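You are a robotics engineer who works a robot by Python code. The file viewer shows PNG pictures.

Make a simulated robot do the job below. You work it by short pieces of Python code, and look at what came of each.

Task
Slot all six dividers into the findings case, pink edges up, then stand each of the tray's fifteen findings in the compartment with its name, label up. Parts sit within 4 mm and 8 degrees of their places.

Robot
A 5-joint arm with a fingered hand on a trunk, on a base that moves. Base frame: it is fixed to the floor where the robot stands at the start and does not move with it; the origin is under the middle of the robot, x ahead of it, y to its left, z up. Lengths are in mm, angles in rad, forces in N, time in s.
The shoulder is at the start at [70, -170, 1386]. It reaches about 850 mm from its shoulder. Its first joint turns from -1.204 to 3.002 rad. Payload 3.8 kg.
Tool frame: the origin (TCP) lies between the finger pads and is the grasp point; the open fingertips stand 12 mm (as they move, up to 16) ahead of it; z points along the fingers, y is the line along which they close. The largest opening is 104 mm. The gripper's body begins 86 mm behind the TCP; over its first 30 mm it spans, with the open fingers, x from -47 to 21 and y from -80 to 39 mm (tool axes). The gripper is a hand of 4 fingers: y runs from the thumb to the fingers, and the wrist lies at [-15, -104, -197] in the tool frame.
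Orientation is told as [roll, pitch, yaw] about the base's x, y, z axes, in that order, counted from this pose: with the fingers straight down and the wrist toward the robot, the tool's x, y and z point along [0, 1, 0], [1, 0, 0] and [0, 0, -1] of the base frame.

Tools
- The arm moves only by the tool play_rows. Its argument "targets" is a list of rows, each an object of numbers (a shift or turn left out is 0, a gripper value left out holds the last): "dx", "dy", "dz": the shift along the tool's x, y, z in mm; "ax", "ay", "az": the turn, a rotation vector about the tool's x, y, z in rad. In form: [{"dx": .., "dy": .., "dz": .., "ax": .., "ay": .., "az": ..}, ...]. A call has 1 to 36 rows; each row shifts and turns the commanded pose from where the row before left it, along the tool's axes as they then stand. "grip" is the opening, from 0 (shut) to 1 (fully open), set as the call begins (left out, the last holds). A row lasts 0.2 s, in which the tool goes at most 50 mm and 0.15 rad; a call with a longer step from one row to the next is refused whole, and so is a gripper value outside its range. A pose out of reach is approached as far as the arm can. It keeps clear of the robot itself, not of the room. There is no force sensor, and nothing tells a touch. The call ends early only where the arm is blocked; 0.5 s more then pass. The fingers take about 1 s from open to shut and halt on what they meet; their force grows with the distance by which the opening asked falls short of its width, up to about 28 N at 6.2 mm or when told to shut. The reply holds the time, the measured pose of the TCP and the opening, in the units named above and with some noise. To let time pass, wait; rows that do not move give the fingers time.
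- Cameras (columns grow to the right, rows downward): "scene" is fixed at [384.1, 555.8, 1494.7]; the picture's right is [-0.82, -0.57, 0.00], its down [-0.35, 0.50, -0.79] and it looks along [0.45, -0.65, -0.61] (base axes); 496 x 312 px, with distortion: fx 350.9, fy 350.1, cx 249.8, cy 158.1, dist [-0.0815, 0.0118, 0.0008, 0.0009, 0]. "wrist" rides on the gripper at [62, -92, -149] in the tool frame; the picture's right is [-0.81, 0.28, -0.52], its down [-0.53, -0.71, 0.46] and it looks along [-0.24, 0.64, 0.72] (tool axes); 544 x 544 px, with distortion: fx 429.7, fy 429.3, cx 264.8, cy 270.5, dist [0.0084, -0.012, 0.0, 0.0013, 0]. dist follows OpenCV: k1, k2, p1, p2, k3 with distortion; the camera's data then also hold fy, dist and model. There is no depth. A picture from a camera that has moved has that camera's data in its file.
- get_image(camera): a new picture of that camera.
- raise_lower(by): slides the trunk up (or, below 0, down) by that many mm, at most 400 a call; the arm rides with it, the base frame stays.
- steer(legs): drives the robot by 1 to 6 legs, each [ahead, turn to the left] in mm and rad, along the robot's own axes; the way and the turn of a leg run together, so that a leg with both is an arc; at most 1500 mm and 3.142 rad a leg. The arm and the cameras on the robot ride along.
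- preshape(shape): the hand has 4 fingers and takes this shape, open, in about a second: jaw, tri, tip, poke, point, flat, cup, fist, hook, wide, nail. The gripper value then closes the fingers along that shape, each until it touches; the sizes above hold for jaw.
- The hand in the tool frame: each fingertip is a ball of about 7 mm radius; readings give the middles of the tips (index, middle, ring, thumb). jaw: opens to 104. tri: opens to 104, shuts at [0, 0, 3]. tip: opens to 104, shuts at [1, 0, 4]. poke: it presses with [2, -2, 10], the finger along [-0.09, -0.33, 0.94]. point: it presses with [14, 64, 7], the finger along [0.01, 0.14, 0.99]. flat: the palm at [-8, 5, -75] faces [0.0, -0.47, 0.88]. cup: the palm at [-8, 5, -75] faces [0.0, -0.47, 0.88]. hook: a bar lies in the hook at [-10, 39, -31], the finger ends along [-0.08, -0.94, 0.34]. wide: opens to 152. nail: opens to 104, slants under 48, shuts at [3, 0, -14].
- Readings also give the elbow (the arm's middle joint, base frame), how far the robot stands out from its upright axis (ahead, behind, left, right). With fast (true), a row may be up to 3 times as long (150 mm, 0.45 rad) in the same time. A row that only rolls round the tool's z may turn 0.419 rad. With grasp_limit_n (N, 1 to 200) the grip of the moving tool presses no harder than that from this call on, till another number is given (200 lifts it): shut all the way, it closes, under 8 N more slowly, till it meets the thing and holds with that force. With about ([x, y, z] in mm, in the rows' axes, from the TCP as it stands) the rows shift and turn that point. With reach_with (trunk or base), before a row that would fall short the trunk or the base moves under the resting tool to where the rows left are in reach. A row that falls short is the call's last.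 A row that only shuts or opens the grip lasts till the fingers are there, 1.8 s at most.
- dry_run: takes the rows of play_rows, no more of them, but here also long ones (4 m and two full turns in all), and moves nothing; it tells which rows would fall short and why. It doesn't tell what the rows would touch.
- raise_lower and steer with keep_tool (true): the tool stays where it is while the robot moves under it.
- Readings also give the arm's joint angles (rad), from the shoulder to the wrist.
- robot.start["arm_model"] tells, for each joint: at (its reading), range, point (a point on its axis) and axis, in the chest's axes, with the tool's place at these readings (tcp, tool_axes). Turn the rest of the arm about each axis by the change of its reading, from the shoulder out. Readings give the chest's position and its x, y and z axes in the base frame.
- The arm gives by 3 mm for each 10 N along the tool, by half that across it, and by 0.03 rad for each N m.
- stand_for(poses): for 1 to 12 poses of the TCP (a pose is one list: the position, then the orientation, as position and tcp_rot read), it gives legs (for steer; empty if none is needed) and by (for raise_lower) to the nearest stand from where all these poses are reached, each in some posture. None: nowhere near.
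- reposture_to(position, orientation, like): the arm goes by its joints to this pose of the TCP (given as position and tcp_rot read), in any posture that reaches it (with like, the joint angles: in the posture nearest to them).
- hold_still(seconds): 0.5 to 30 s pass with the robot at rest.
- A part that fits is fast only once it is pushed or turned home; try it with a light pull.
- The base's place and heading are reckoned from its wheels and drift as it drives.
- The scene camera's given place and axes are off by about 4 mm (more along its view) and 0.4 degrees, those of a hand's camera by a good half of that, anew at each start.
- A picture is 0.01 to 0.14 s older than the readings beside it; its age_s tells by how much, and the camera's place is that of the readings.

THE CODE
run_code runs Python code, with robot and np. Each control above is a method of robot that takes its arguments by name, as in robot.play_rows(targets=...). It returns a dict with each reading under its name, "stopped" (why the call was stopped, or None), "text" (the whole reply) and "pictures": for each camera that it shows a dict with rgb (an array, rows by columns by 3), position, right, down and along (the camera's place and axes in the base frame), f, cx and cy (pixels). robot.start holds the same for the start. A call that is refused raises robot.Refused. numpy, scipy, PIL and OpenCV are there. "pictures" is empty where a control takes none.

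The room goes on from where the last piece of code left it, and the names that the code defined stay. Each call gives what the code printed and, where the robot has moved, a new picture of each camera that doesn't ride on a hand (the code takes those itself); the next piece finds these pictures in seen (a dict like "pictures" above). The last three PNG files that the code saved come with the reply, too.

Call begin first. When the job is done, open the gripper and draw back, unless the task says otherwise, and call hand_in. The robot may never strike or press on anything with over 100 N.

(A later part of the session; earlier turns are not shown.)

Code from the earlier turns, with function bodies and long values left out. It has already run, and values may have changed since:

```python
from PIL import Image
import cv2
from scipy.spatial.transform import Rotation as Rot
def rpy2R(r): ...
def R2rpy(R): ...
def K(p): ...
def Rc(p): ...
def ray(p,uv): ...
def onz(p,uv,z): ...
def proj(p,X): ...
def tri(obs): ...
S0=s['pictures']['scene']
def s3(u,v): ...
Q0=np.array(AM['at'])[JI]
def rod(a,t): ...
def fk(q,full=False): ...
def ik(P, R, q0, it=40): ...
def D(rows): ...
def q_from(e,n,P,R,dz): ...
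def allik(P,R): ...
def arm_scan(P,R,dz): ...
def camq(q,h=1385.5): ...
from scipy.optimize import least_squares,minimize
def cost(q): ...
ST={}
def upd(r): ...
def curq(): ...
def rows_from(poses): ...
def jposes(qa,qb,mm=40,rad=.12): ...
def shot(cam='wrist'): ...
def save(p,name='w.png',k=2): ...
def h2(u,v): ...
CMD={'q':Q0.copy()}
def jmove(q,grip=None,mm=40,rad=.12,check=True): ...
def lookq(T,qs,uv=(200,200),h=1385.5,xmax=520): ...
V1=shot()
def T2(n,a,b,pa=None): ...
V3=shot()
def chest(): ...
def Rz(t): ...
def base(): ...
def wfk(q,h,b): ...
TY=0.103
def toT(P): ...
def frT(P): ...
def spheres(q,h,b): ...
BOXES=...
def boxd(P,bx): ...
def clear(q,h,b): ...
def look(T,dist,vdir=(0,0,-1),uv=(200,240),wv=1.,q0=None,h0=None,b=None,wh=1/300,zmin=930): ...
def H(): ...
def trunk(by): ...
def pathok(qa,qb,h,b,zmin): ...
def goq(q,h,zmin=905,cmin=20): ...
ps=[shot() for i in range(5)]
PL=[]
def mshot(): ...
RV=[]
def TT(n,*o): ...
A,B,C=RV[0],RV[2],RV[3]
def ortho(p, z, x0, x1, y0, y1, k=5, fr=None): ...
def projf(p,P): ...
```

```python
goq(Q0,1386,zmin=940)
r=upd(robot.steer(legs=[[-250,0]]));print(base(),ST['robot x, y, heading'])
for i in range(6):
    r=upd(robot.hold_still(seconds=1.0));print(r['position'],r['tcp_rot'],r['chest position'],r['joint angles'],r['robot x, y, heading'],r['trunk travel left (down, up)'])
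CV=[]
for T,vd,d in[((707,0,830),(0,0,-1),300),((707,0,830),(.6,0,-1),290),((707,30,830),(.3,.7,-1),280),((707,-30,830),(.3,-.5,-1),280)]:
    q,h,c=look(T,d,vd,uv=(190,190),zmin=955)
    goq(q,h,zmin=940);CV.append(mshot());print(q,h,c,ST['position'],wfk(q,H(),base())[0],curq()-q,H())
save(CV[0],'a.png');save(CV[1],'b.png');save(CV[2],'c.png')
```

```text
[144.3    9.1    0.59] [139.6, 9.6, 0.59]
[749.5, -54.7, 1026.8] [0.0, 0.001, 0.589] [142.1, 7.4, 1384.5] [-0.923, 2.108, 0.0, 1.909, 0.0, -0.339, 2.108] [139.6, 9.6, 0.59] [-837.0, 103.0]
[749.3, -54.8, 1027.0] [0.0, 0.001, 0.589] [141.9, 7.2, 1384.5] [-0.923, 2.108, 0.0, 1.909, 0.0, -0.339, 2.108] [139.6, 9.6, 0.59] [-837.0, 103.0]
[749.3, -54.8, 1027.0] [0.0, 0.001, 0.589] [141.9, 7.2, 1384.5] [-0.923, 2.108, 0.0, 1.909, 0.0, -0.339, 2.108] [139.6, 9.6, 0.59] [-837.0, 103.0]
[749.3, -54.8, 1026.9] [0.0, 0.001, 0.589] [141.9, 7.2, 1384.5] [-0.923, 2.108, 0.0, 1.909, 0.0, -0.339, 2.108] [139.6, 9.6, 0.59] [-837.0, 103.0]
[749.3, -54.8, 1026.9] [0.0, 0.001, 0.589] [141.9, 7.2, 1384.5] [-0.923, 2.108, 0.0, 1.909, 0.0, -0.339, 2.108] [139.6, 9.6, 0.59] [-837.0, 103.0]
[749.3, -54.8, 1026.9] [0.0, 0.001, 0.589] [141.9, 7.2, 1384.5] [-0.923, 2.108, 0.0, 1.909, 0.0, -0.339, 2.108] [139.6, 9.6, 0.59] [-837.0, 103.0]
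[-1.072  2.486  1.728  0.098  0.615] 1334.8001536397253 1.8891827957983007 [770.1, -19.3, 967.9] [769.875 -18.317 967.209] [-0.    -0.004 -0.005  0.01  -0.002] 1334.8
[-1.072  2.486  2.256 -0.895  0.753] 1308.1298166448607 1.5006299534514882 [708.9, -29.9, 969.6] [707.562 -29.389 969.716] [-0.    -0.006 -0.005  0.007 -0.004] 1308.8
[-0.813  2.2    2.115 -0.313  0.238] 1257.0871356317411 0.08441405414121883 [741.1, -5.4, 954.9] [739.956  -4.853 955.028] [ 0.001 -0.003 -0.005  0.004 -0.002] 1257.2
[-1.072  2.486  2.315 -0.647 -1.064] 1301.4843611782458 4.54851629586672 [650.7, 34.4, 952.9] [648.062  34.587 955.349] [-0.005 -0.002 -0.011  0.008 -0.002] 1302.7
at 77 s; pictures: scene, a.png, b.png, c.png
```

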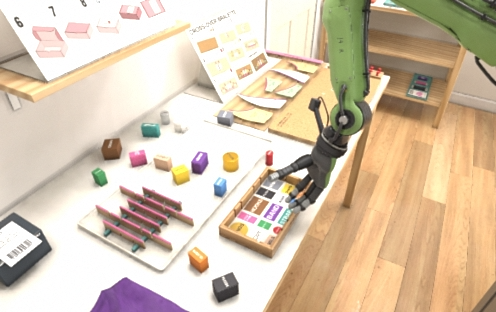

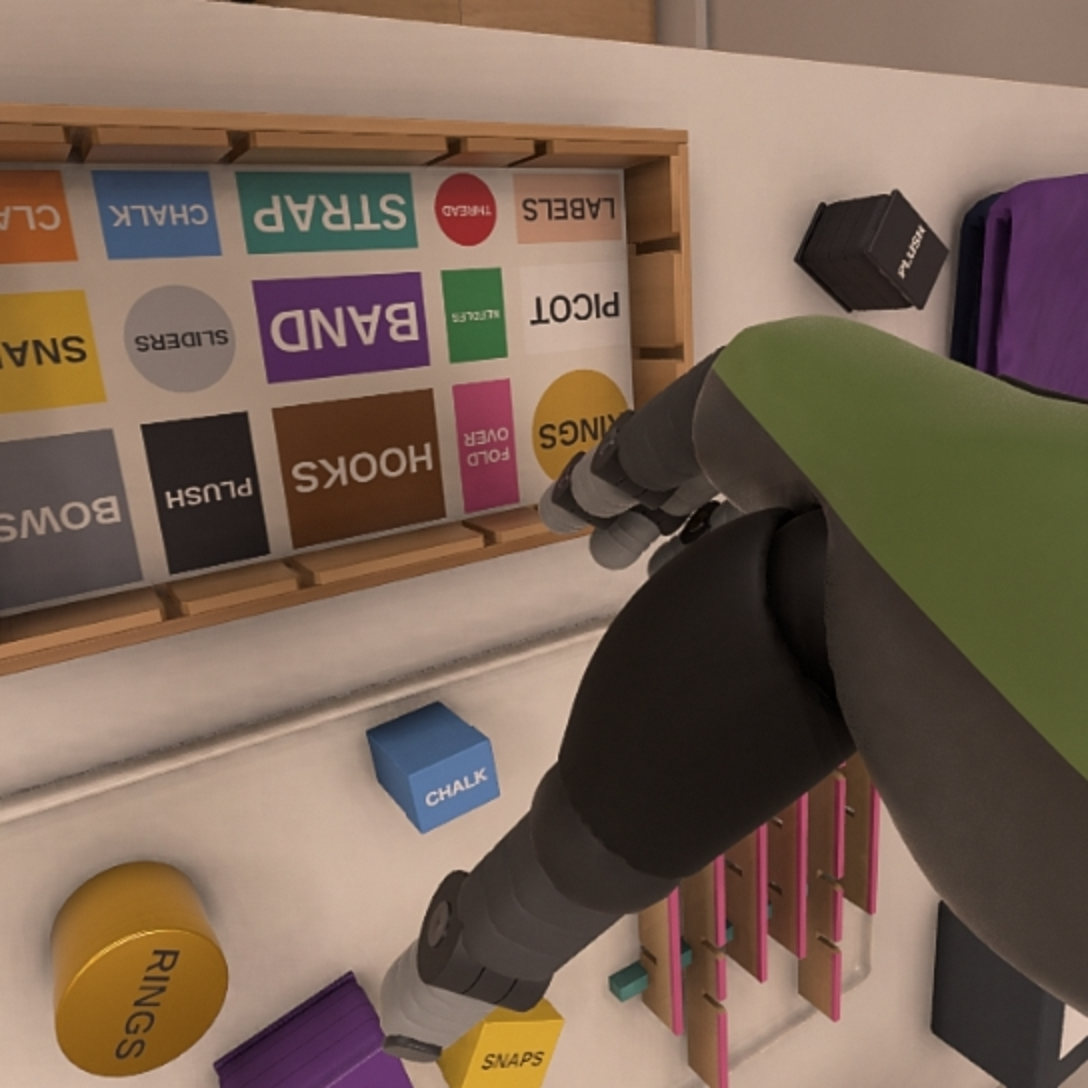

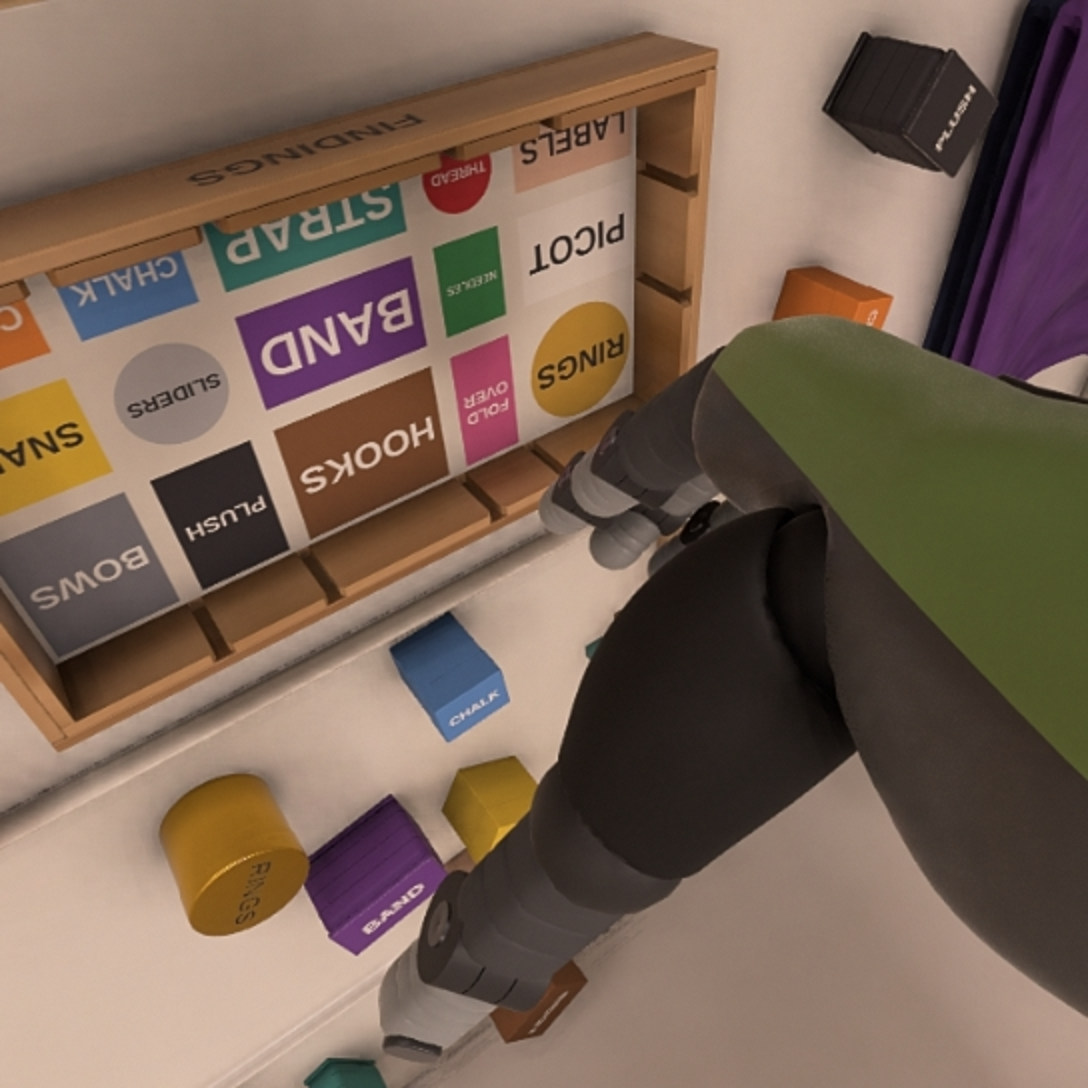

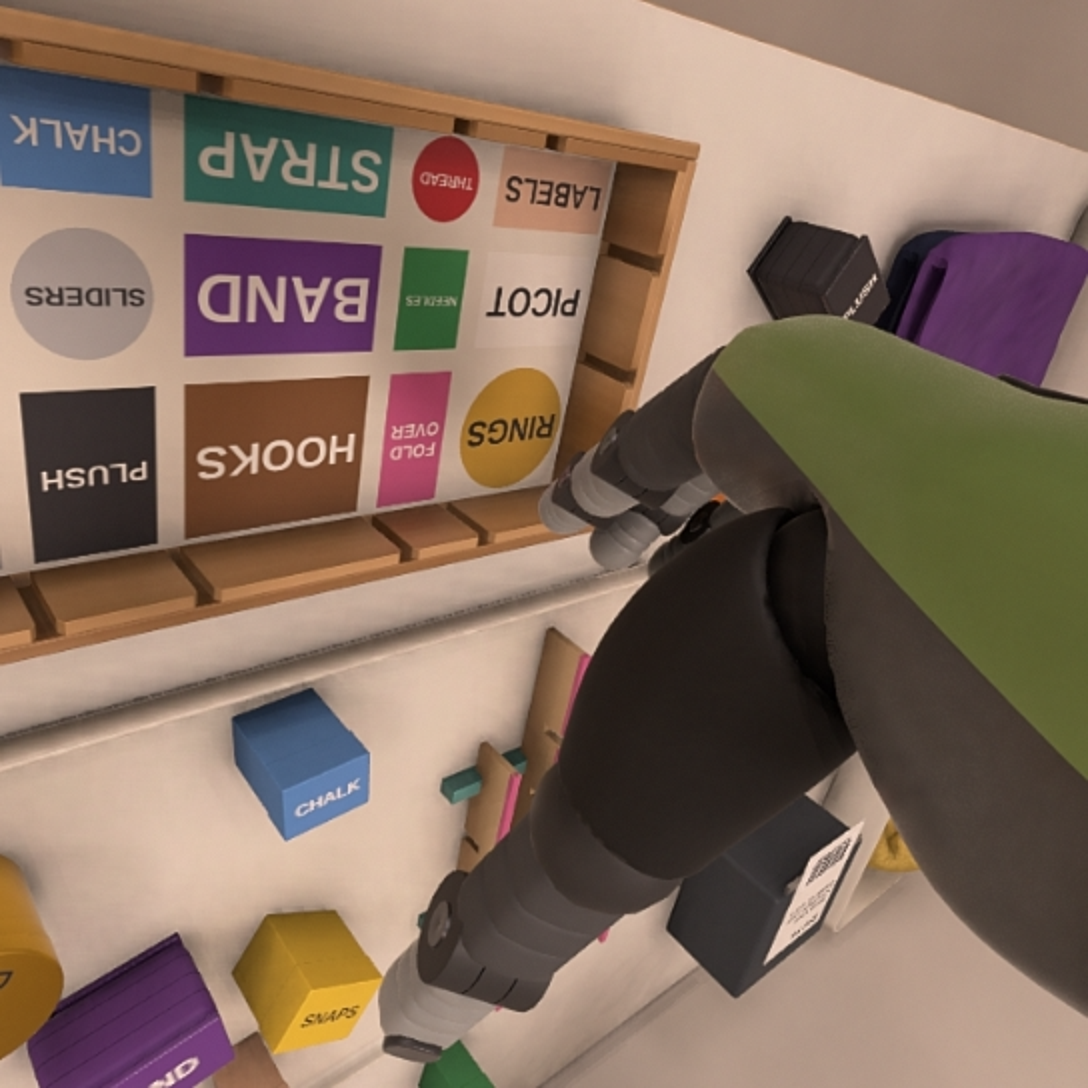

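```python
rng=np.random.default_rng(1)
cands=[]
for i in range(40):
    T=np.array([707,0,825])+[rng.uniform(-20,20),rng.uniform(-70,50),0]
    vd=[rng.uniform(-.2,.9),rng.uniform(-.6,.7),-1]
    q0=np.array([-0.8,2.2,2.0,-0.2,rng.uniform(-2.5,2.8)])
    q,h,c=look(T,rng.uniform(240,380),vd,uv=(rng.uniform(170,260),rng.uniform(150,220)),zmin=950,q0=q0,wv=.4,h0=1330)
    if c<2.5:cands.append((q,h,c))
cands.sort(key=lambda t:t[0][4])
print(len(cands))
sel=[cands[int(i)] for i in np.linspace(0,len(cands)-1,16)]
for q,h,c in sel:
    goq(q,h,zmin=935);robot.hold_still(seconds=.5);upd(robot.hold_still(seconds=.5));CV.append(mshot());print(q,round(h),np.array(ST['position'])-wfk(curq(),H(),base())[0],curq()-q)
Image.fromarray(np.vstack([np.hstack([cv2.resize(p['rgb'],(300,300),interpolation=cv2.INTER_AREA) for p in CV[i:i+5]]) for i in range(0,20,5)])).save('a.png')
```

```text
39
[-0.889  1.52   2.246 -0.282 -2.486] 1299 [ 1.619 -0.117  0.359] [ 0.002 -0.002 -0.003  0.001 -0.001]
[-1.072  2.275  2.296 -0.607 -2.009] 1374 [ 0.182  0.207 -1.237] [-0.    -0.003 -0.008  0.008 -0.003]
[-1.072  2.486  2.409 -0.709 -1.878] 1348 [-0.226  0.652 -1.488] [-0.001 -0.008 -0.007  0.006 -0.005]
[-1.072  2.486  1.929  0.111 -1.606] 1347 [-1.177  0.172 -0.596] [-0.    -0.006 -0.006  0.001 -0.005]
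[-1.072  2.486  2.432 -0.772 -1.506] 1308 [ 0.623  0.42  -1.108] [-0.001 -0.002 -0.008  0.004 -0.   ]
[-0.981  2.486  1.943  0.218 -1.191] 1316 [ 0.284 -1.311  0.131] [ 0.004 -0.006 -0.002  0.    -0.001]
[-1.072  2.307  2.209 -0.508 -0.774] 1403 [ 0.952  0.516 -0.047] [-0.    -0.005 -0.012  0.014 -0.003]
[-1.072  2.416  2.1   -0.371 -0.328] 1320 [-0.839  0.914 -0.053] [-0.001 -0.004 -0.009  0.008 -0.002]
[-1.037  2.132  1.555  0.384  0.082] 1363 [ 0.436  0.066 -1.627] [ 0.004 -0.006 -0.002  0.002 -0.005]
[-1.072  2.375  2.051 -0.427  0.245] 1331 [-0.167  1.045 -0.889] [-0.001  0.    -0.011  0.006  0.003]
[-1.072  2.195  1.672  0.119  0.407] 1419 [-0.824 -1.143  0.753] [-0.003  0.004 -0.01   0.005  0.005]
[-0.982  2.486  2.379 -1.052  0.456] 1234 [-0.841  0.28  -1.302] [ 0.003 -0.009 -0.009  0.012 -0.007]
[-1.033  2.486  2.178 -0.773  0.9  ] 1302 [-0.722 -0.742 -1.179] [-0.002 -0.004 -0.007  0.003 -0.005]
[-1.072  2.486  2.191 -0.755  1.151] 1309 [ 0.854  0.381 -0.462] [ 0.007 -0.013 -0.001  0.005 -0.013]
[-1.072  1.837  2.221 -0.841  1.23 ] 1369 [-0.229  0.52   0.591] [ 0.009 -0.022 -0.004  0.005 -0.019]
[-1.072  1.623  2.048 -0.233  2.922] 1395 [-1.189 -1.216 -0.055] [-0.    -0.005 -0.006  0.008 -0.006]
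at 144 s; pictures: scene, a.png
```

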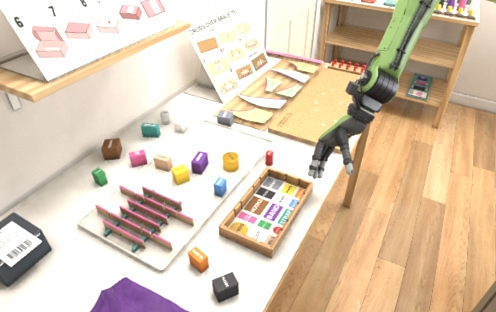

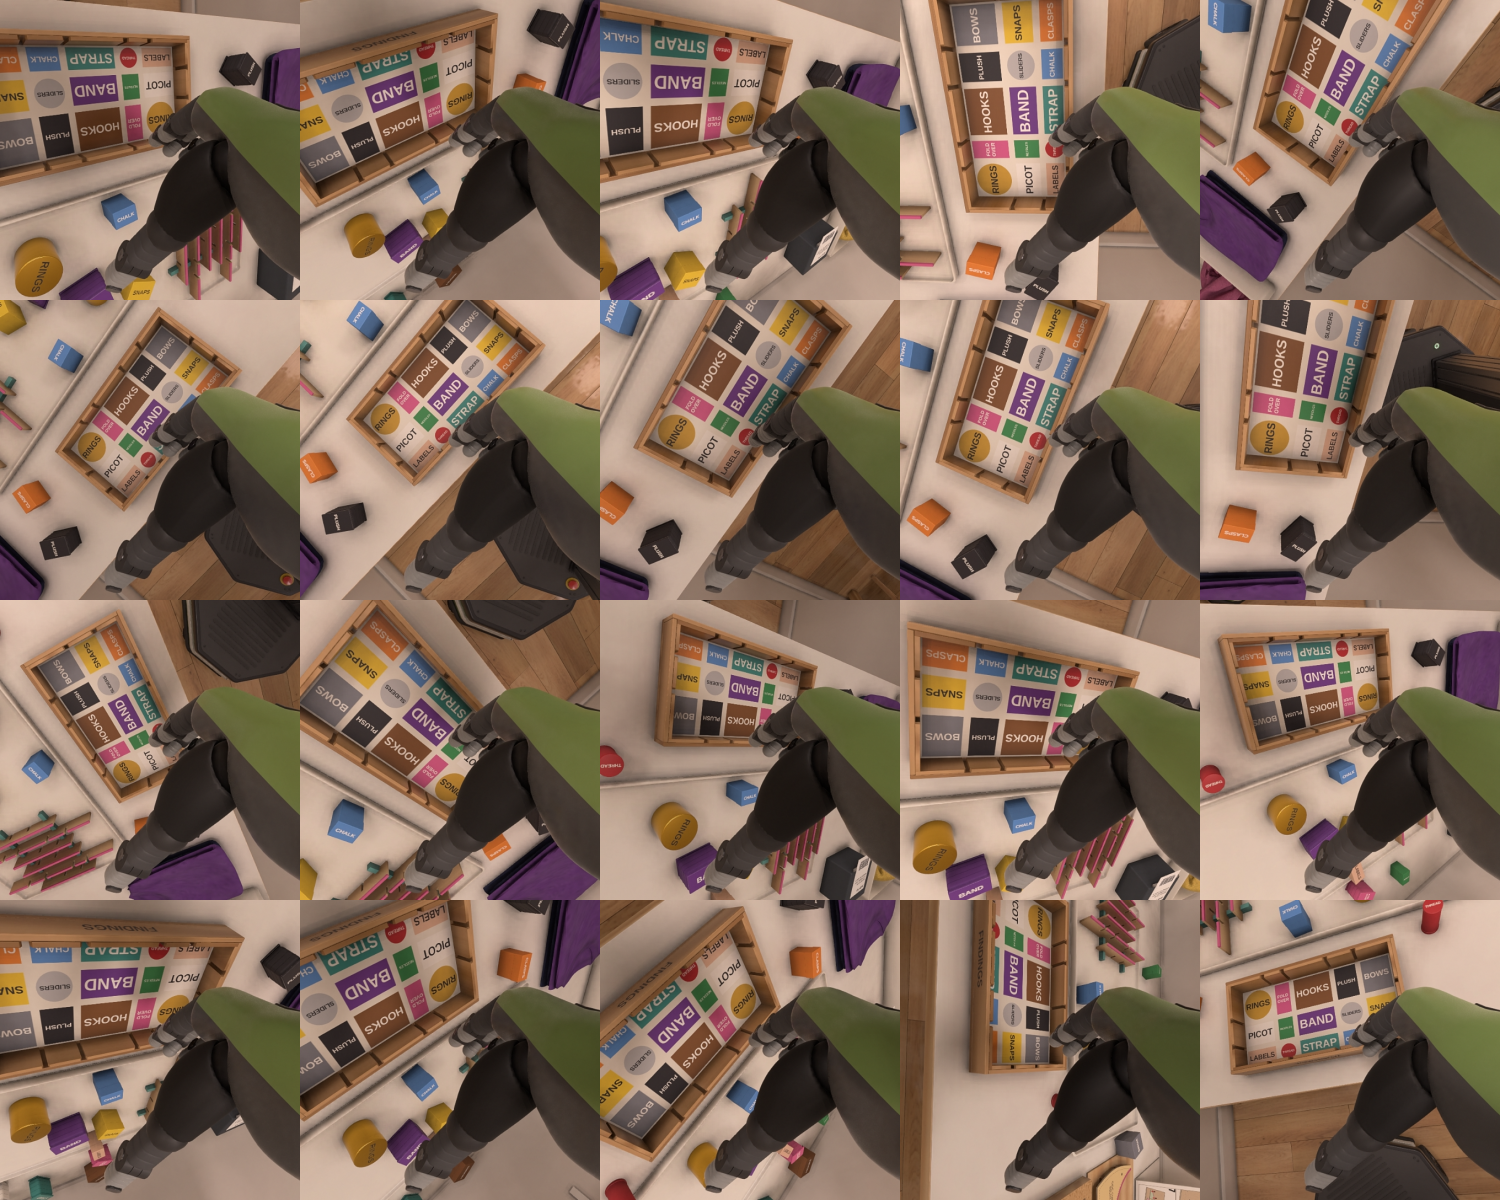

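```python
import pickle
pickle.dump(dict(CV=CV,RV=RV,S0=S0,V1=V1,V3=V3),open('views.pkl','wb'))
HM=np.zeros((544,544),np.uint8)
cv2.fillPoly(HM,[np.array([(544,190),(500,182),(410,152),(375,158),(350,176),(305,205),(275,228),(264,255),(275,272),(295,285),(305,295),(278,350),(272,385),(255,410),(215,435),(185,490),(185,530),(225,537),(280,505),(320,462),(350,440),(425,385),(460,450),(544,520)],np.int32)],1)
HM=cv2.dilate(HM,np.ones((7,7),np.uint8))
def grid(z,x0,x1,y0,y1,k):
    X,Y=np.meshgrid(x1-(np.arange(int(round((x1-x0)*k)))+.5)/k,y1-(np.arange(int(round((y1-y0)*k)))+.5)/k,indexing='ij')
    return np.c_[X.ravel(),Y.ravel(),np.full(X.size,z)],X.shape
def orthom(p,z,box,k,fr,hm=None):
    G,sh=grid(z,*box,k);uv=projf(p,fr(G)).reshape(*sh,2).astype(np.float32)
    im=cv2.remap(p['rgb'],uv[...,0],uv[...,1],cv2.INTER_CUBIC)
    m=np.ones(p['rgb'].shape[:2],np.uint8) if hm is False else (1-(HM if hm is None else hm))
    m=m.copy();m[:2]=0;m[-2:]=0;m[:,:2]=0;m[:,-2:]=0
    return im,cv2.remap(m,uv[...,0],uv[...,1],cv2.INTER_NEAREST)>0
print(toT(tri([(CV[0],h2(253,281)),(CV[1],h2(237,318)),(CV[2],h2(185,234))])[0]),toT(tri([(CV[0],h2(445,517)),(CV[1],h2(448,473)),(CV[2],h2(359,512))])[0]))
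BOX=(35,195,-150,130);k=3
OO=[orthom(p,824,BOX,k,frT) for p in CV]
st=np.array([np.where(m[...,None],im,np.nan) for im,m in OO])
Image.fromarray(np.vstack([OO[13][0],np.nan_to_num(np.nanmedian(st,0)).astype(np.uint8)])).save('a.png')
```

```text
[ 80.236 -41.905 828.441] [168.636  14.248 828.535]
at 144 s; pictures: a.png
```

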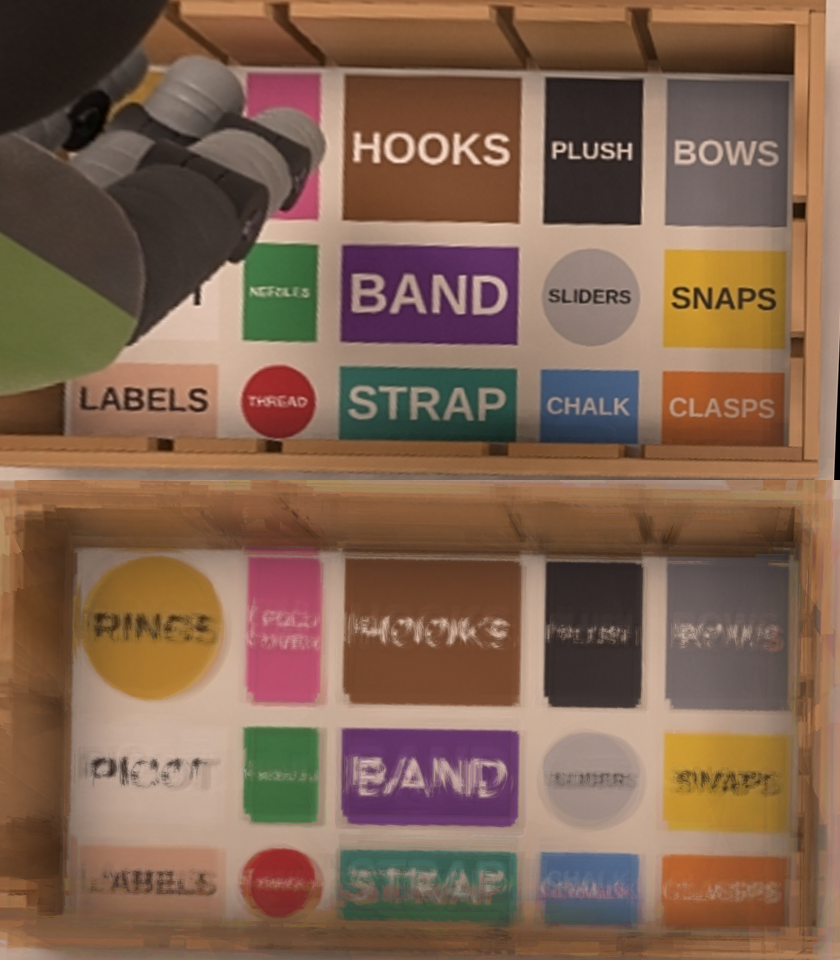

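```python
def gray(im): return cv2.cvtColor(im,cv2.COLOR_RGB2GRAY).astype(np.float32)
def subpk(r):
    i,j=np.unravel_index(r.argmax(),r.shape)
    if i==0 or j==0 or i==r.shape[0]-1 or j==r.shape[1]-1:return None
    di=.5*(r[i-1,j]-r[i+1,j])/(r[i-1,j]-2*r[i,j]+r[i+1,j]);dj=.5*(r[i,j-1]-r[i,j+1])/(r[i,j-1]-2*r[i,j]+r[i,j+1])
    return i+di,j+dj,r[i,j]
def px2T(i,j,z,box,k): return np.array([box[1]-(i+.5)/k,box[3]-(j+.5)/k,z])
ZF=828.
OO=[orthom(p,ZF,BOX,k,frT) for p in CV]
TEMP=[];hw=18
for ref in(13,19,3,1):
    im,m=OO[ref];mm=cv2.erode(m.astype(np.uint8),np.ones((2*hw+3,2*hw+3),np.uint8))
    G,sh=grid(ZF,*BOX,k);G=G.reshape(*sh,3)
    mm&=((G[...,0]>62)&(G[...,0]<160)&(G[...,1]<97)&(G[...,1]>-124)).astype(np.uint8)
    for t in TEMP: cv2.circle(mm,(t[1],t[0]),22,0,-1)
    for j,i in cv2.goodFeaturesToTrack(cv2.GaussianBlur(gray(im),(0,0),1),150,.03,22,mask=mm,blockSize=15)[:,0].astype(int):
        TEMP.append((int(i),int(j),im[i-hw:i+hw+1,j-hw:j+hw+1]))
print(len(TEMP))
OB=[];sr=20
for v,(im,m) in enumerate(OO):
    mm=cv2.erode(m.astype(np.uint8),np.ones((2*hw+9,2*hw+9),np.uint8))
    for n,(i,j,t) in enumerate(TEMP):
        if not mm[i,j]:continue
        r=cv2.matchTemplate(im[i-hw-sr:i+hw+sr+1,j-hw-sr:j+hw+sr+1],t,cv2.TM_CCOEFF_NORMED);a=subpk(r)
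        if a is None or a[2]<.88:continue
        uv=projf(CV[v],frT(px2T(i+a[0]-sr,j+a[1]-sr,ZF,BOX,k)))[0];OB.append((v,n,*uv))
OB=np.array(OB);print(len(OB),np.bincount(OB[:,0].astype(int)))
def withpose(p,pos,R):
    c=dict(p);c['position']=pos;c['right'],c['down'],c['along']=R.T;return c
def adj(p,x):
    R=Rc(p);u,_,v=np.linalg.svd(R);R=u@v
    return withpose(p,p['position']+R@x[:3],R@Rot.from_rotvec(x[3:]/300).as_matrix())
nv,nt=len(CV),len(TEMP);vi=OB[:,0].astype(int);ti=OB[:,1].astype(int)
X0=np.array([px2T(i,j,ZF,BOX,k)[:2] for i,j,t in TEMP])
def unpack(x): return x[:6],x[6],x[7:7+6*nv].reshape(nv,6),x[7+6*nv:].reshape(nt,2)
def resid(x,w=None):
    he,z,dv,XY=unpack(x);P=frT(np.c_[XY,np.full(nt,z)]);out=np.zeros((len(OB),2))
    for v in range(nv):
        sl=vi==v;out[sl]=projf(adj(CV[v],he+dv[v]),P[ti[sl]])-OB[sl,2:]
    if w is None:return out
    return np.r_[(out*w[:,None]).ravel()/.25,(dv/[.8,.8,.8,.6,.6,.6]).ravel(),he/[3,3,3,2,2,2],(XY-X0).ravel()/30]
x=np.r_[np.zeros(6),ZF,np.zeros(6*nv),X0.ravel()];w=np.ones(len(OB))
for it in range(4):
    x=least_squares(resid,x,args=(w,),max_nfev=6).x
    e=np.linalg.norm(resid(x),axis=1);w=1/np.sqrt(1+(e/.35)**2)*(e<[8,2,1,1][it]);print(np.median(e),(e<1).mean())
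he,zf,dv,XY=unpack(x);print(he,zf);print(dv)
```

```text
91
1541 [81 88 76 82 74 69 85 82 89 77 77 62 64 62 89 69 77 83 73 82]
0.039142384190522704 1.0
0.038466550450445884 1.0
0.03825821994176037 1.0
0.03817693027573902 1.0
[-0.389 -0.159 -1.68  -0.204 -0.498 -0.531] 828.1877105139309
[[-0.183 -0.756 -0.539  0.433  0.021 -0.054]
 [-0.109  0.091 -0.088  0.504  0.011  0.069]
 [-0.997  0.182 -0.487 -0.298  0.3   -0.44 ]
 [-0.379  0.252  0.129 -0.206 -0.195 -0.195]
 [ 0.064 -0.286  0.491 -0.039 -0.144  0.199]
 [ 0.085  0.003  0.549  0.107 -0.012  0.091]
 [ 0.284  0.285  0.2    0.019 -0.026  0.001]
 [ 0.504  0.432 -0.943 -0.127  0.151  0.156]
 [-0.118  0.308  0.505 -0.366 -0.14   0.263]
 [ 0.024  0.051  0.349  0.027  0.116 -0.252]
 [-0.077  0.391  0.414  0.123 -0.015 -0.26 ]
 [-0.777 -0.78  -0.762  0.298 -0.255  0.1  ]
 [ 0.659  0.432 -0.2   -0.072  0.383 -0.469]
 [ 0.617 -0.193  0.781 -0.156  0.266  0.181]
 [ 0.052  0.438 -0.663 -0.114  0.11   0.166]
 [ 0.233  0.093  0.467 -0.08  -0.174 -0.172]
 [-0.129 -0.108  0.224 -0.038 -0.253  0.454]
 [ 0.203 -0.45  -0.678 -0.364  0.104  0.159]
 [ 0.154  0.127 -0.03  -0.087 -0.074 -0.074]
 [-0.137 -0.522  0.16   0.418 -0.217  0.028]]
at 144 s; pictures: none, as the robot has not moved
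```

```python
HE=he.copy()
CVr=[adj(CV[v],he+dv[v]) for v in range(nv)]
def med(views,z,box,k,fr):
    OO=[orthom(p,z,box,k,fr) for p in views]
    st=np.array([np.where(m[...,None],im*(128/p['rgb'][HM==0].mean()*.95),np.nan) for (im,m),p in zip(OO,views)])
    return np.clip(np.nan_to_num(np.nanmedian(st,0)),0,255).astype(np.uint8)
import warnings;warnings.filterwarnings('ignore')
M=med(CVr,zf,BOX,4,frT)
def edgepos(prof):
    g=np.abs(np.gradient(prof,axis=0));g=np.linalg.norm(g,axis=1) if g.ndim>1 else g
    i=g[2:-2].argmax()+2;w=g[i-2:i+3];return (w*np.arange(i-2,i+3)).sum()/w.sum()
pts=[]
for j0 in list(range(470,680,20))+list(range(740,840,20))+list(range(900,1030,20))+[350,380,410]:
    i=285+edgepos(M[285:320,j0-4:j0+4].mean(1));pts.append(px2T(i,j0,zf,BOX,4)[:2])
pts=np.array(pts);f=np.polyfit(pts[:,1],pts[:,0],1);print(f,np.abs(np.polyval(f,pts[:,1])-pts[:,0]).max())
CYAW=TY-np.arctan(f[0]);CO=frT([112,-14,zf])
def frC(P): return np.array(P)@Rz(CYAW).T+CO
def toC(P): return (np.array(P)-CO)@Rz(CYAW)
print(CYAW,CO)
for zt in(22,24,26,28):
    OO=[orthom(p,zt,(-80,80,-140,140),2,frC) for p in CVr]
    st=np.array([np.where(m,gray(im)/gray(im)[m].mean(),np.nan) for im,m in OO]);a=np.nanmean(st,0)
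    print(zt,np.abs(np.diff(a[10:50,100:500],axis=1)).max(), np.abs(np.diff(a[100:250,10:60],axis=0)).max())
CB=(-76,76,-134,134)
Image.fromarray(med(CVr,0,CB,5,frC)).save('a.png');Image.fromarray(med(CVr,25,CB,5,frC)).save('b.png')
```

```text
[  0.015 119.677] 0.07492593293457617
0.08812489717680361 [704.846  -2.41  828.188]
22 0.25287318 0.24118108
24 0.25031483 0.25623095
26 0.2579009 0.21839786
28 0.27631408 0.1658147
at 144 s; pictures: a.png, b.png
```

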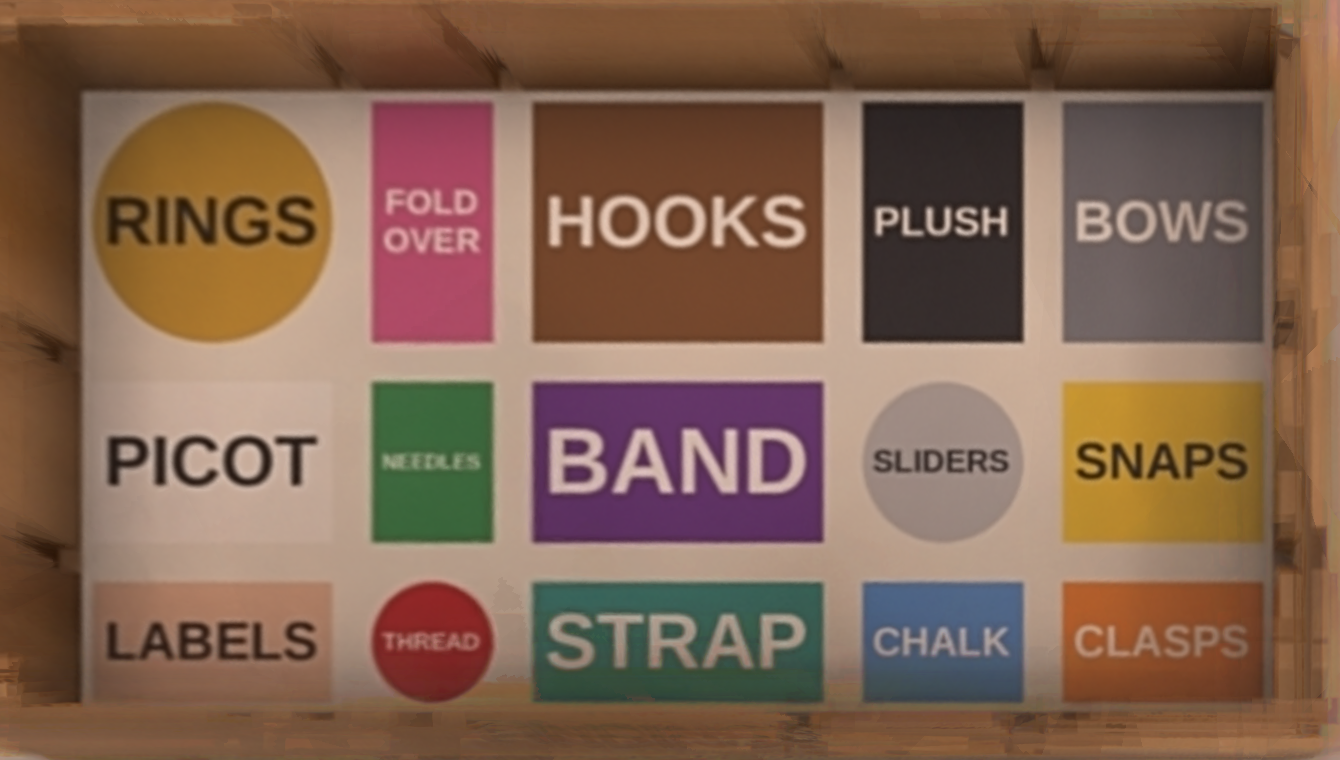

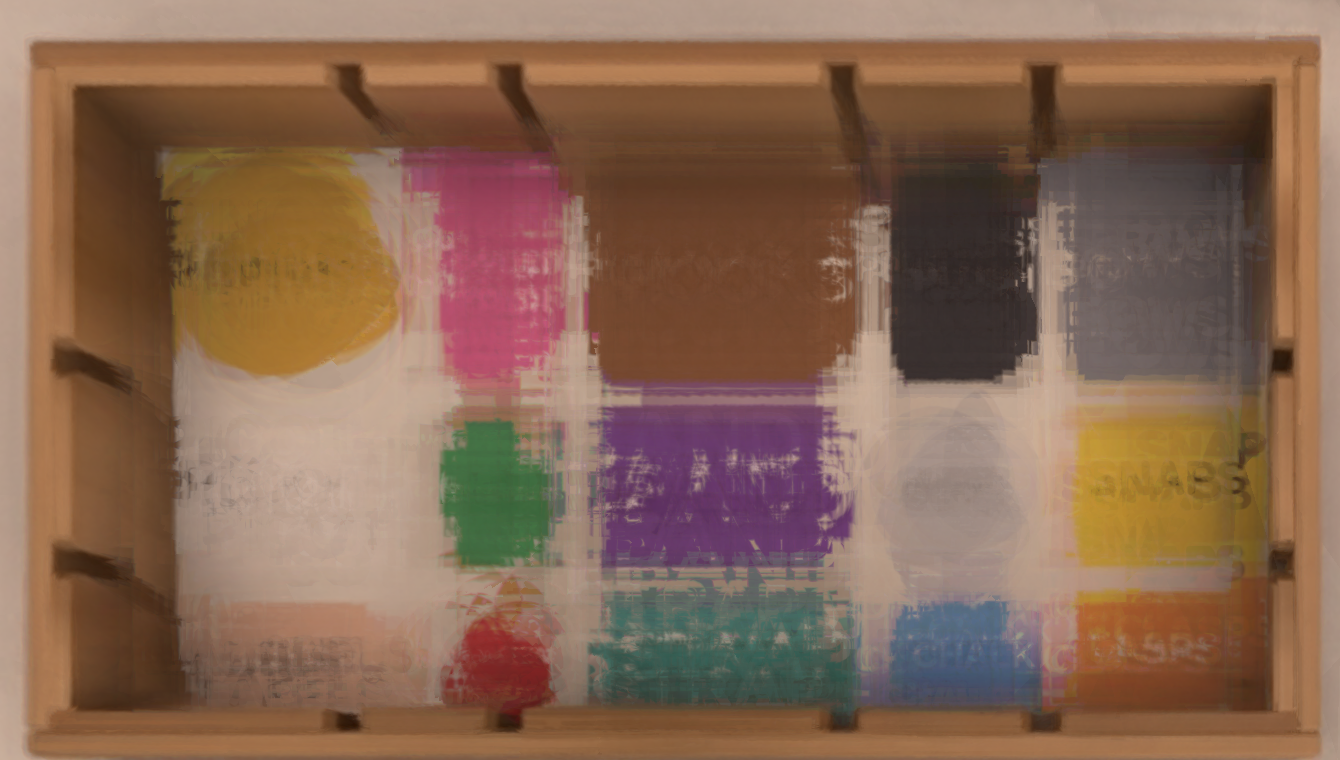

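```python
CO=frC([-4.4,-1.5,0]);print(CO)
def crop(p,P,r=30,k=8):
    u,v=projf(p,P)[0];M=np.array([[k,0,k*(r-u)],[0,k,k*(r-v)]],float)
    return cv2.warpAffine(p['rgb'],M,(2*r*k,2*r*k),flags=cv2.INTER_CUBIC)
Image.fromarray(np.vstack([np.hstack([crop(CVr[1],frC([8,119,20])),crop(CVr[2],frC([62,-33,20])),crop(CVr[2],frC([-32,119,20]))]),np.hstack([crop(CVr[13],frC([8,-119,24])),crop(CVr[15],frC([62,-33,20])),crop(CVr[3],frC([8,119,20]))])])).save('a.png')
goq(Q0,1386,zmin=935)
HS={};tiles=[]
def grip(g,n=None,rows=1):
    kw={} if n is None else {'grasp_limit_n':n}
    return upd(robot.play_rows(targets=[{}]*rows,grip=g,**kw))
for sh in('jaw','tri','tip'):
    upd(robot.preshape(shape=sh))
    for g in(1,.6,.3,.15,0.04):
        r=grip(g);HS[sh,g]=mshot();print(sh,g,r['opening'],r['fingertips'])
    tiles.append(np.hstack([HS[sh,g]['rgb'] for g in(.6,.3,.04)]))
Image.fromarray(np.vstack(tiles)).save('b.png')
```

```text
[700.595  -4.292 828.188]
jaw 1 103.8 [[5.4, 58.2, 3.2], [-10.9, 59.0, 4.3], [-27.8, 58.5, -0.2], [0.2, -58.7, 2.1]]
jaw 0.6 63.1 [[5.8, 38.2, 3.7], [-11.4, 38.6, 4.6], [-27.2, 38.1, -0.1], [0.6, -39.3, 2.7]]
jaw 0.3 29.4 [[5.4, 22.4, 3.9], [-11.4, 22.5, 4.1], [-26.7, 22.4, 0.2], [-0.9, -23.3, 3.2]]
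jaw 0.15 14.2 [[4.7, 8.2, 2.5], [-10.4, 9.4, 2.2], [-27.5, 14.7, -0.5], [1.2, -1.2, -3.4]]
jaw 0.04 5.0 [[5.8, 6.6, 3.4], [-10.7, 6.5, 1.1], [-26.4, 9.3, 1.8], [-1.8, -0.7, -0.4]]
tri 1 97.0 [[9.0, 56.6, 4.0], [-9.1, 58.2, 2.4], [-25.2, -7.9, -55.2], [0.2, -59.1, 2.1]]
tri 0.6 60.3 [[7.3, 39.2, 4.2], [-8.7, 37.6, 3.8], [-25.2, -7.9, -55.2], [0.2, -36.3, 3.0]]
tri 0.3 31.2 [[8.4, 22.4, 4.8], [-9.1, 22.2, 4.3], [-25.2, -7.9, -55.2], [0.3, -23.2, 1.7]]
tri 0.15 15.5 [[8.9, 14.7, 3.9], [-8.4, 15.0, 4.7], [-25.2, -7.9, -55.2], [0.0, -14.6, 3.0]]
tri 0.04 5.2 [[8.3, 8.3, 3.1], [-9.2, 8.4, 3.1], [-24.7, -6.3, -55.9], [0.2, -8.3, 2.0]]
tip 1 97.5 [[0.6, 57.6, 2.1], [-9.3, -3.8, -46.6], [-25.0, -7.3, -55.2], [0.2, -58.6, 1.0]]
tip 0.6 60.4 [[-0.1, 37.6, 3.8], [-9.3, -3.9, -47.7], [-24.8, -6.5, -56.0], [-0.1, -36.6, 2.3]]
tip 0.3 29.7 [[0.4, 22.5, 3.4], [-9.6, -3.6, -47.6], [-24.5, -7.1, -55.2], [-0.9, -23.5, 3.1]]
tip 0.15 15.3 [[0.6, 13.9, 4.4], [-9.6, -3.6, -47.6], [-24.5, -7.1, -55.2], [-0.8, -15.7, 3.6]]
tip 0.04 6.4 [[2.1, 5.7, 2.3], [-8.9, -4.3, -49.7], [-25.6, -6.7, -57.0], [1.3, -5.4, 1.6]]
at 168 s; pictures: scene, a.png, b.png
```

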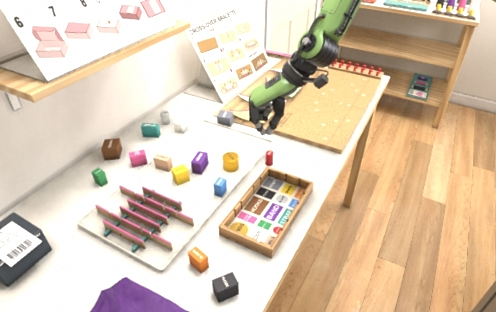

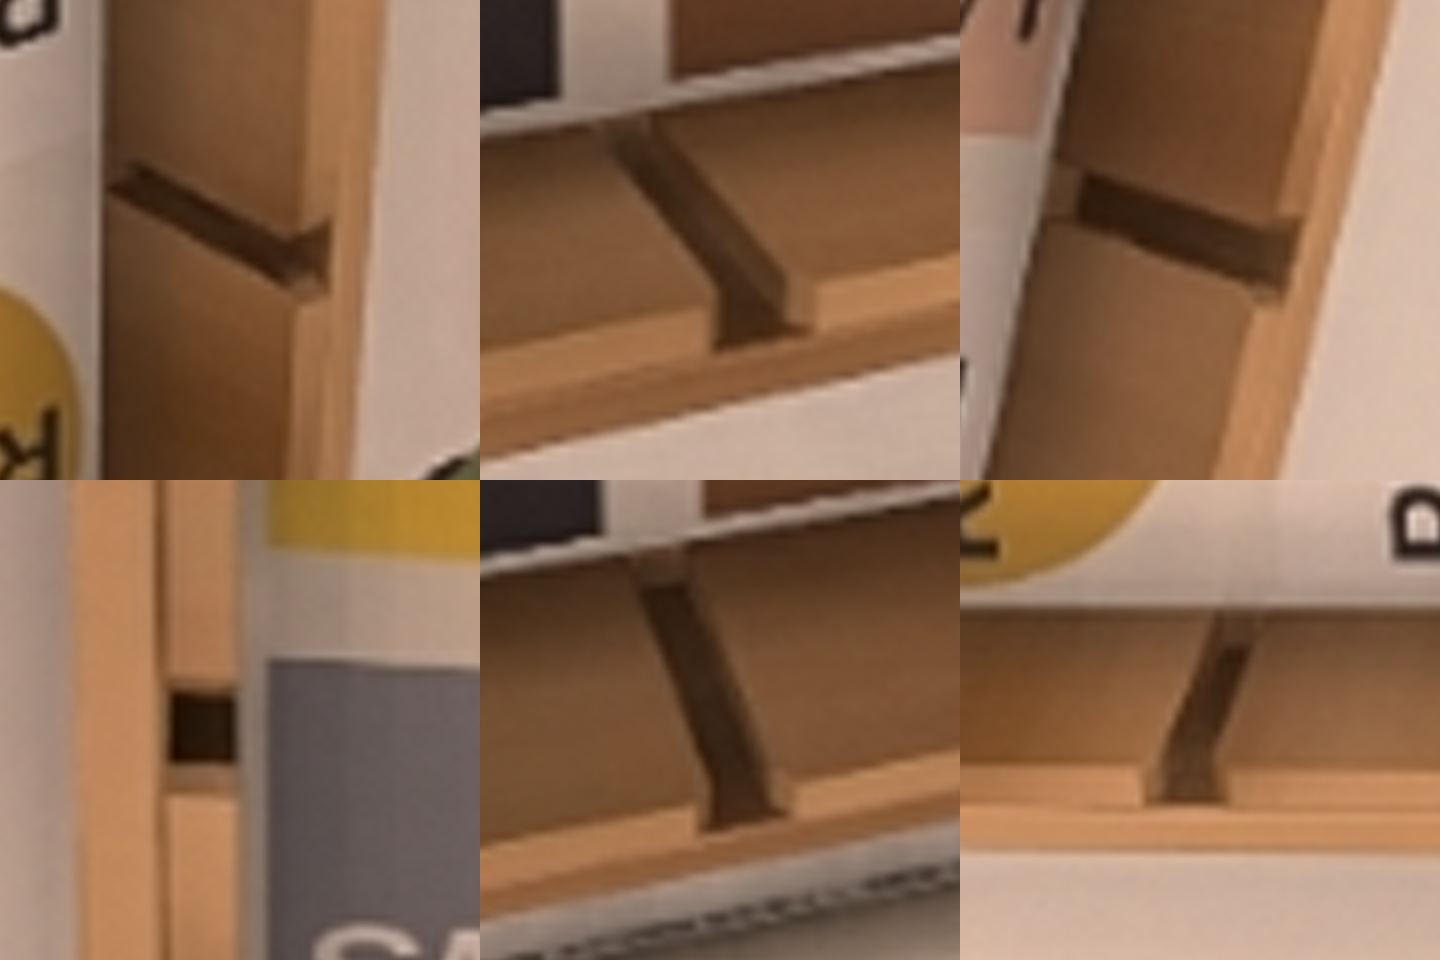

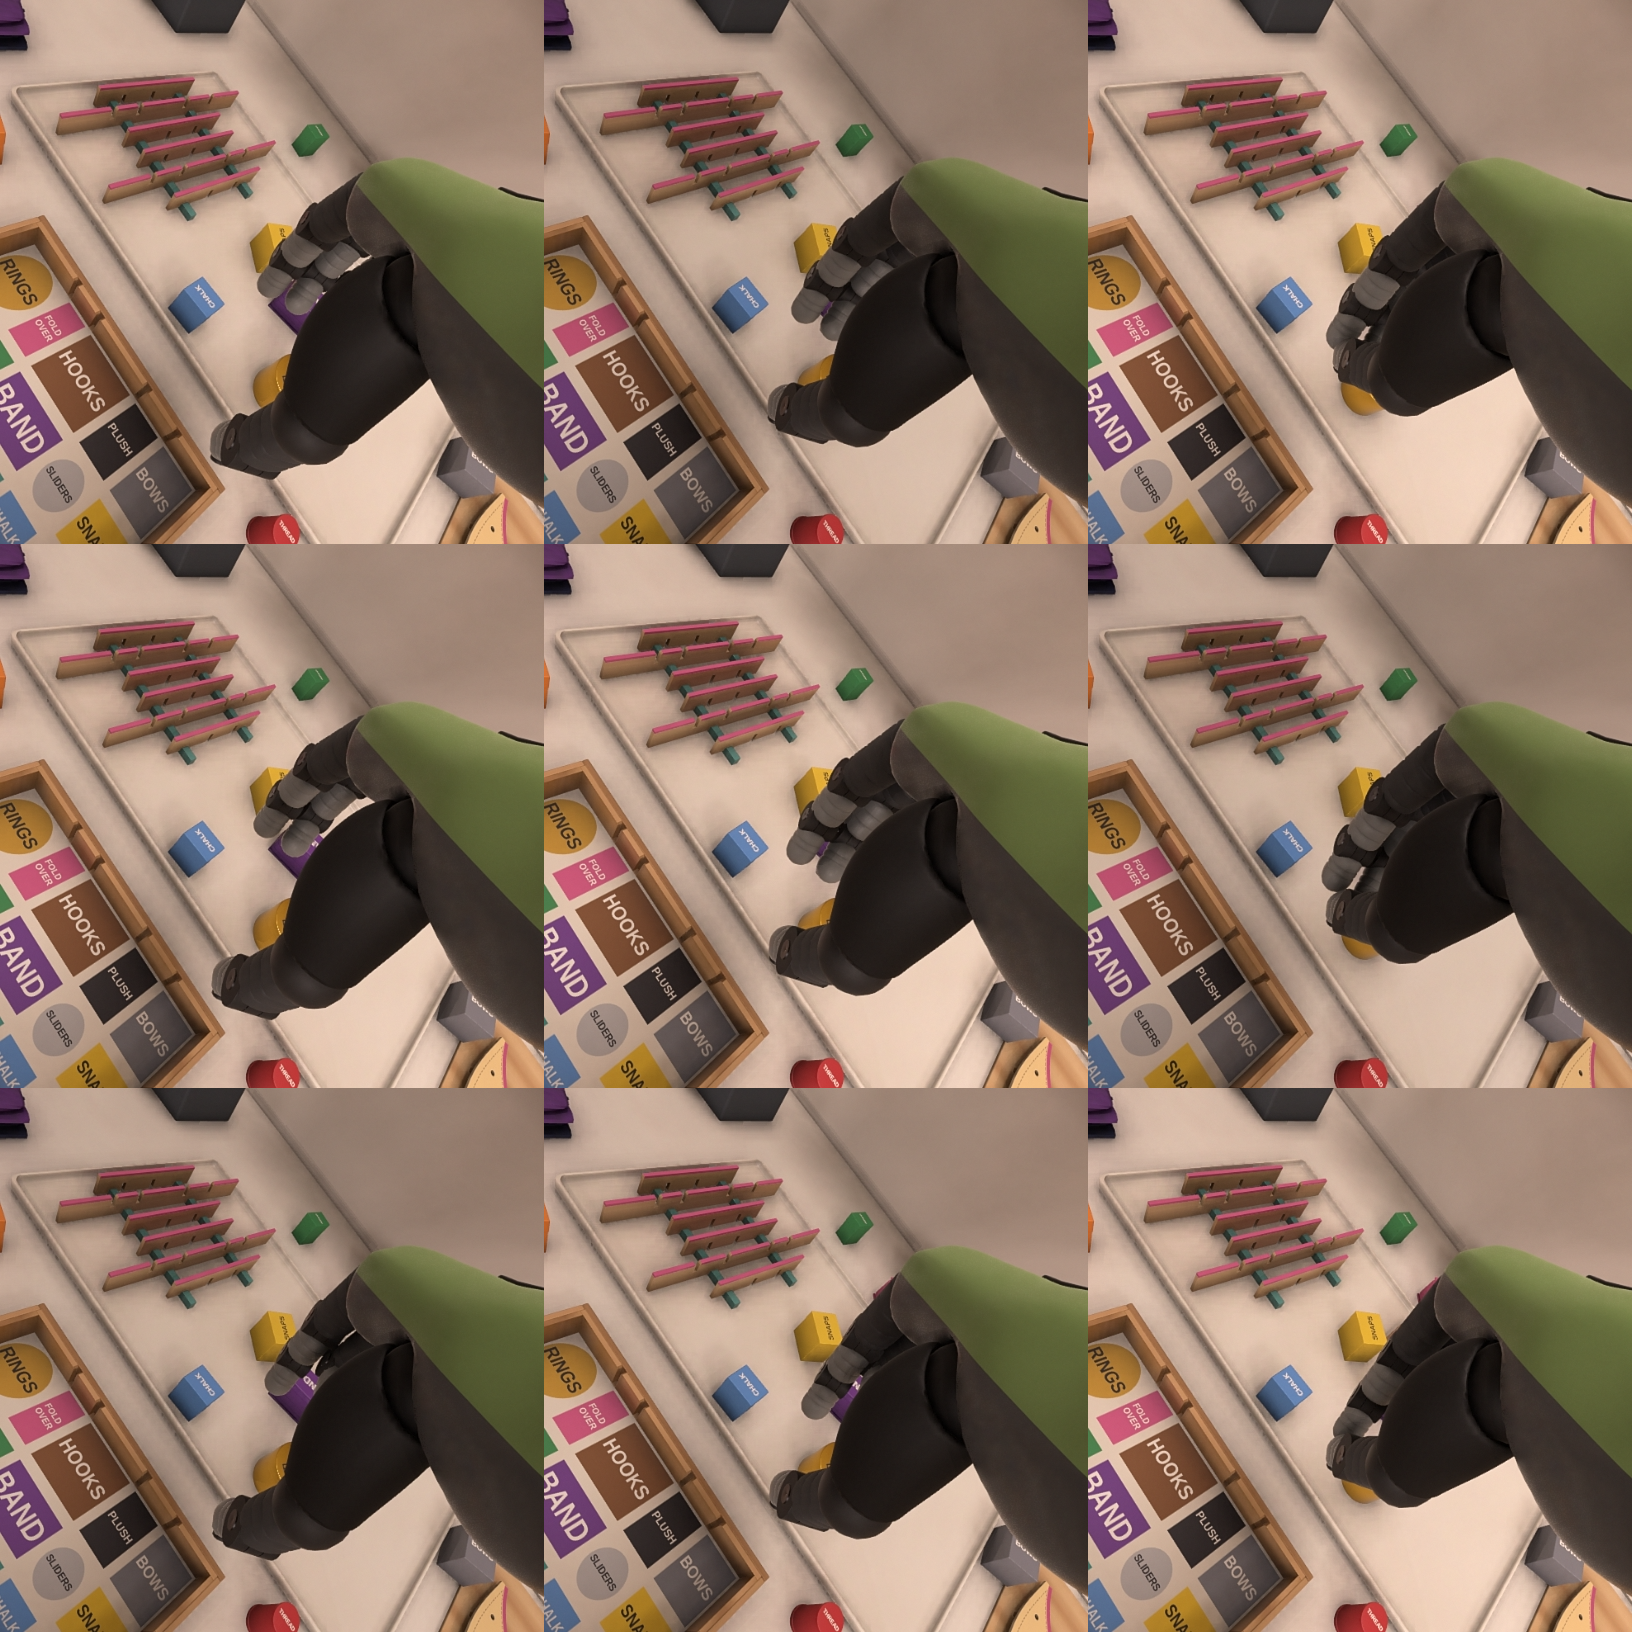

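```python
RVc=[adj(p,HE) for p in RV]
def orthoV(p,o,ex,ez,s0,s1,z0,z1,k=6):
    S,Z=np.meshgrid(s0+(np.arange(int((s1-s0)*k))+.5)/k,z1-(np.arange(int((z1-z0)*k))+.5)/k)
    P=o+S.ravel()[:,None]*ex+Z.ravel()[:,None]*ez
    uv=projf(p,P).reshape(*S.shape,2).astype(np.float32)
    return cv2.remap(p['rgb'],uv[...,0],uv[...,1],cv2.INTER_CUBIC)
A,B,C=RVc[0],RVc[2],RVc[3]
a=TT('D1 near',(A,(107,537)),(B,(243,55)));b=TT('D1 far',(A,(453,659)),(B,(166,589)),(C,(390,53)))
c=TT('D4 near',(A,(228,241)),(B,(490,168)),(C,(501,549)));d=TT('D4 far',(A,(520,443)),(B,(404,572)),(C,(202,267)))
ex=Rz(CYAW)[:,0];ey=Rz(CYAW)[:,1];ez=np.array([0,0,1.])
print(toC([a,b,c,d]))
o=(a+b)/2-2*ey
Image.fromarray(np.vstack([orthoV(B,o,ex,ez,-125,125,-40,10),orthoV(B,o+27.4*ey,ex,ez,-125,125,-40,10),orthoV(A,o+27.4*4*ey,ex,ez,-125,125,-40,10),orthoV(RVc[1],o+27.4*1*ey,ex,ez,-125,125,-40,10)])).save('a.png')
```

```text
D1 near [302.9  93.2 854.6] [0.6, 0.6]
D1 far [432.4  91.3 855. ] [1.3, 0.3, 1.3]
D4 near [304.4 176.6 854.6] [0.9, 0.7, 0.6]
D4 far [434.3 175.7 854.2] [1.4, 0.4, 1.1]
[[193.675 111.499  26.406]
 [323.217 111.591  26.829]
 [193.904 194.966  26.388]
 [323.89  195.959  26.05 ]]
at 168 s; pictures: a.png
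```

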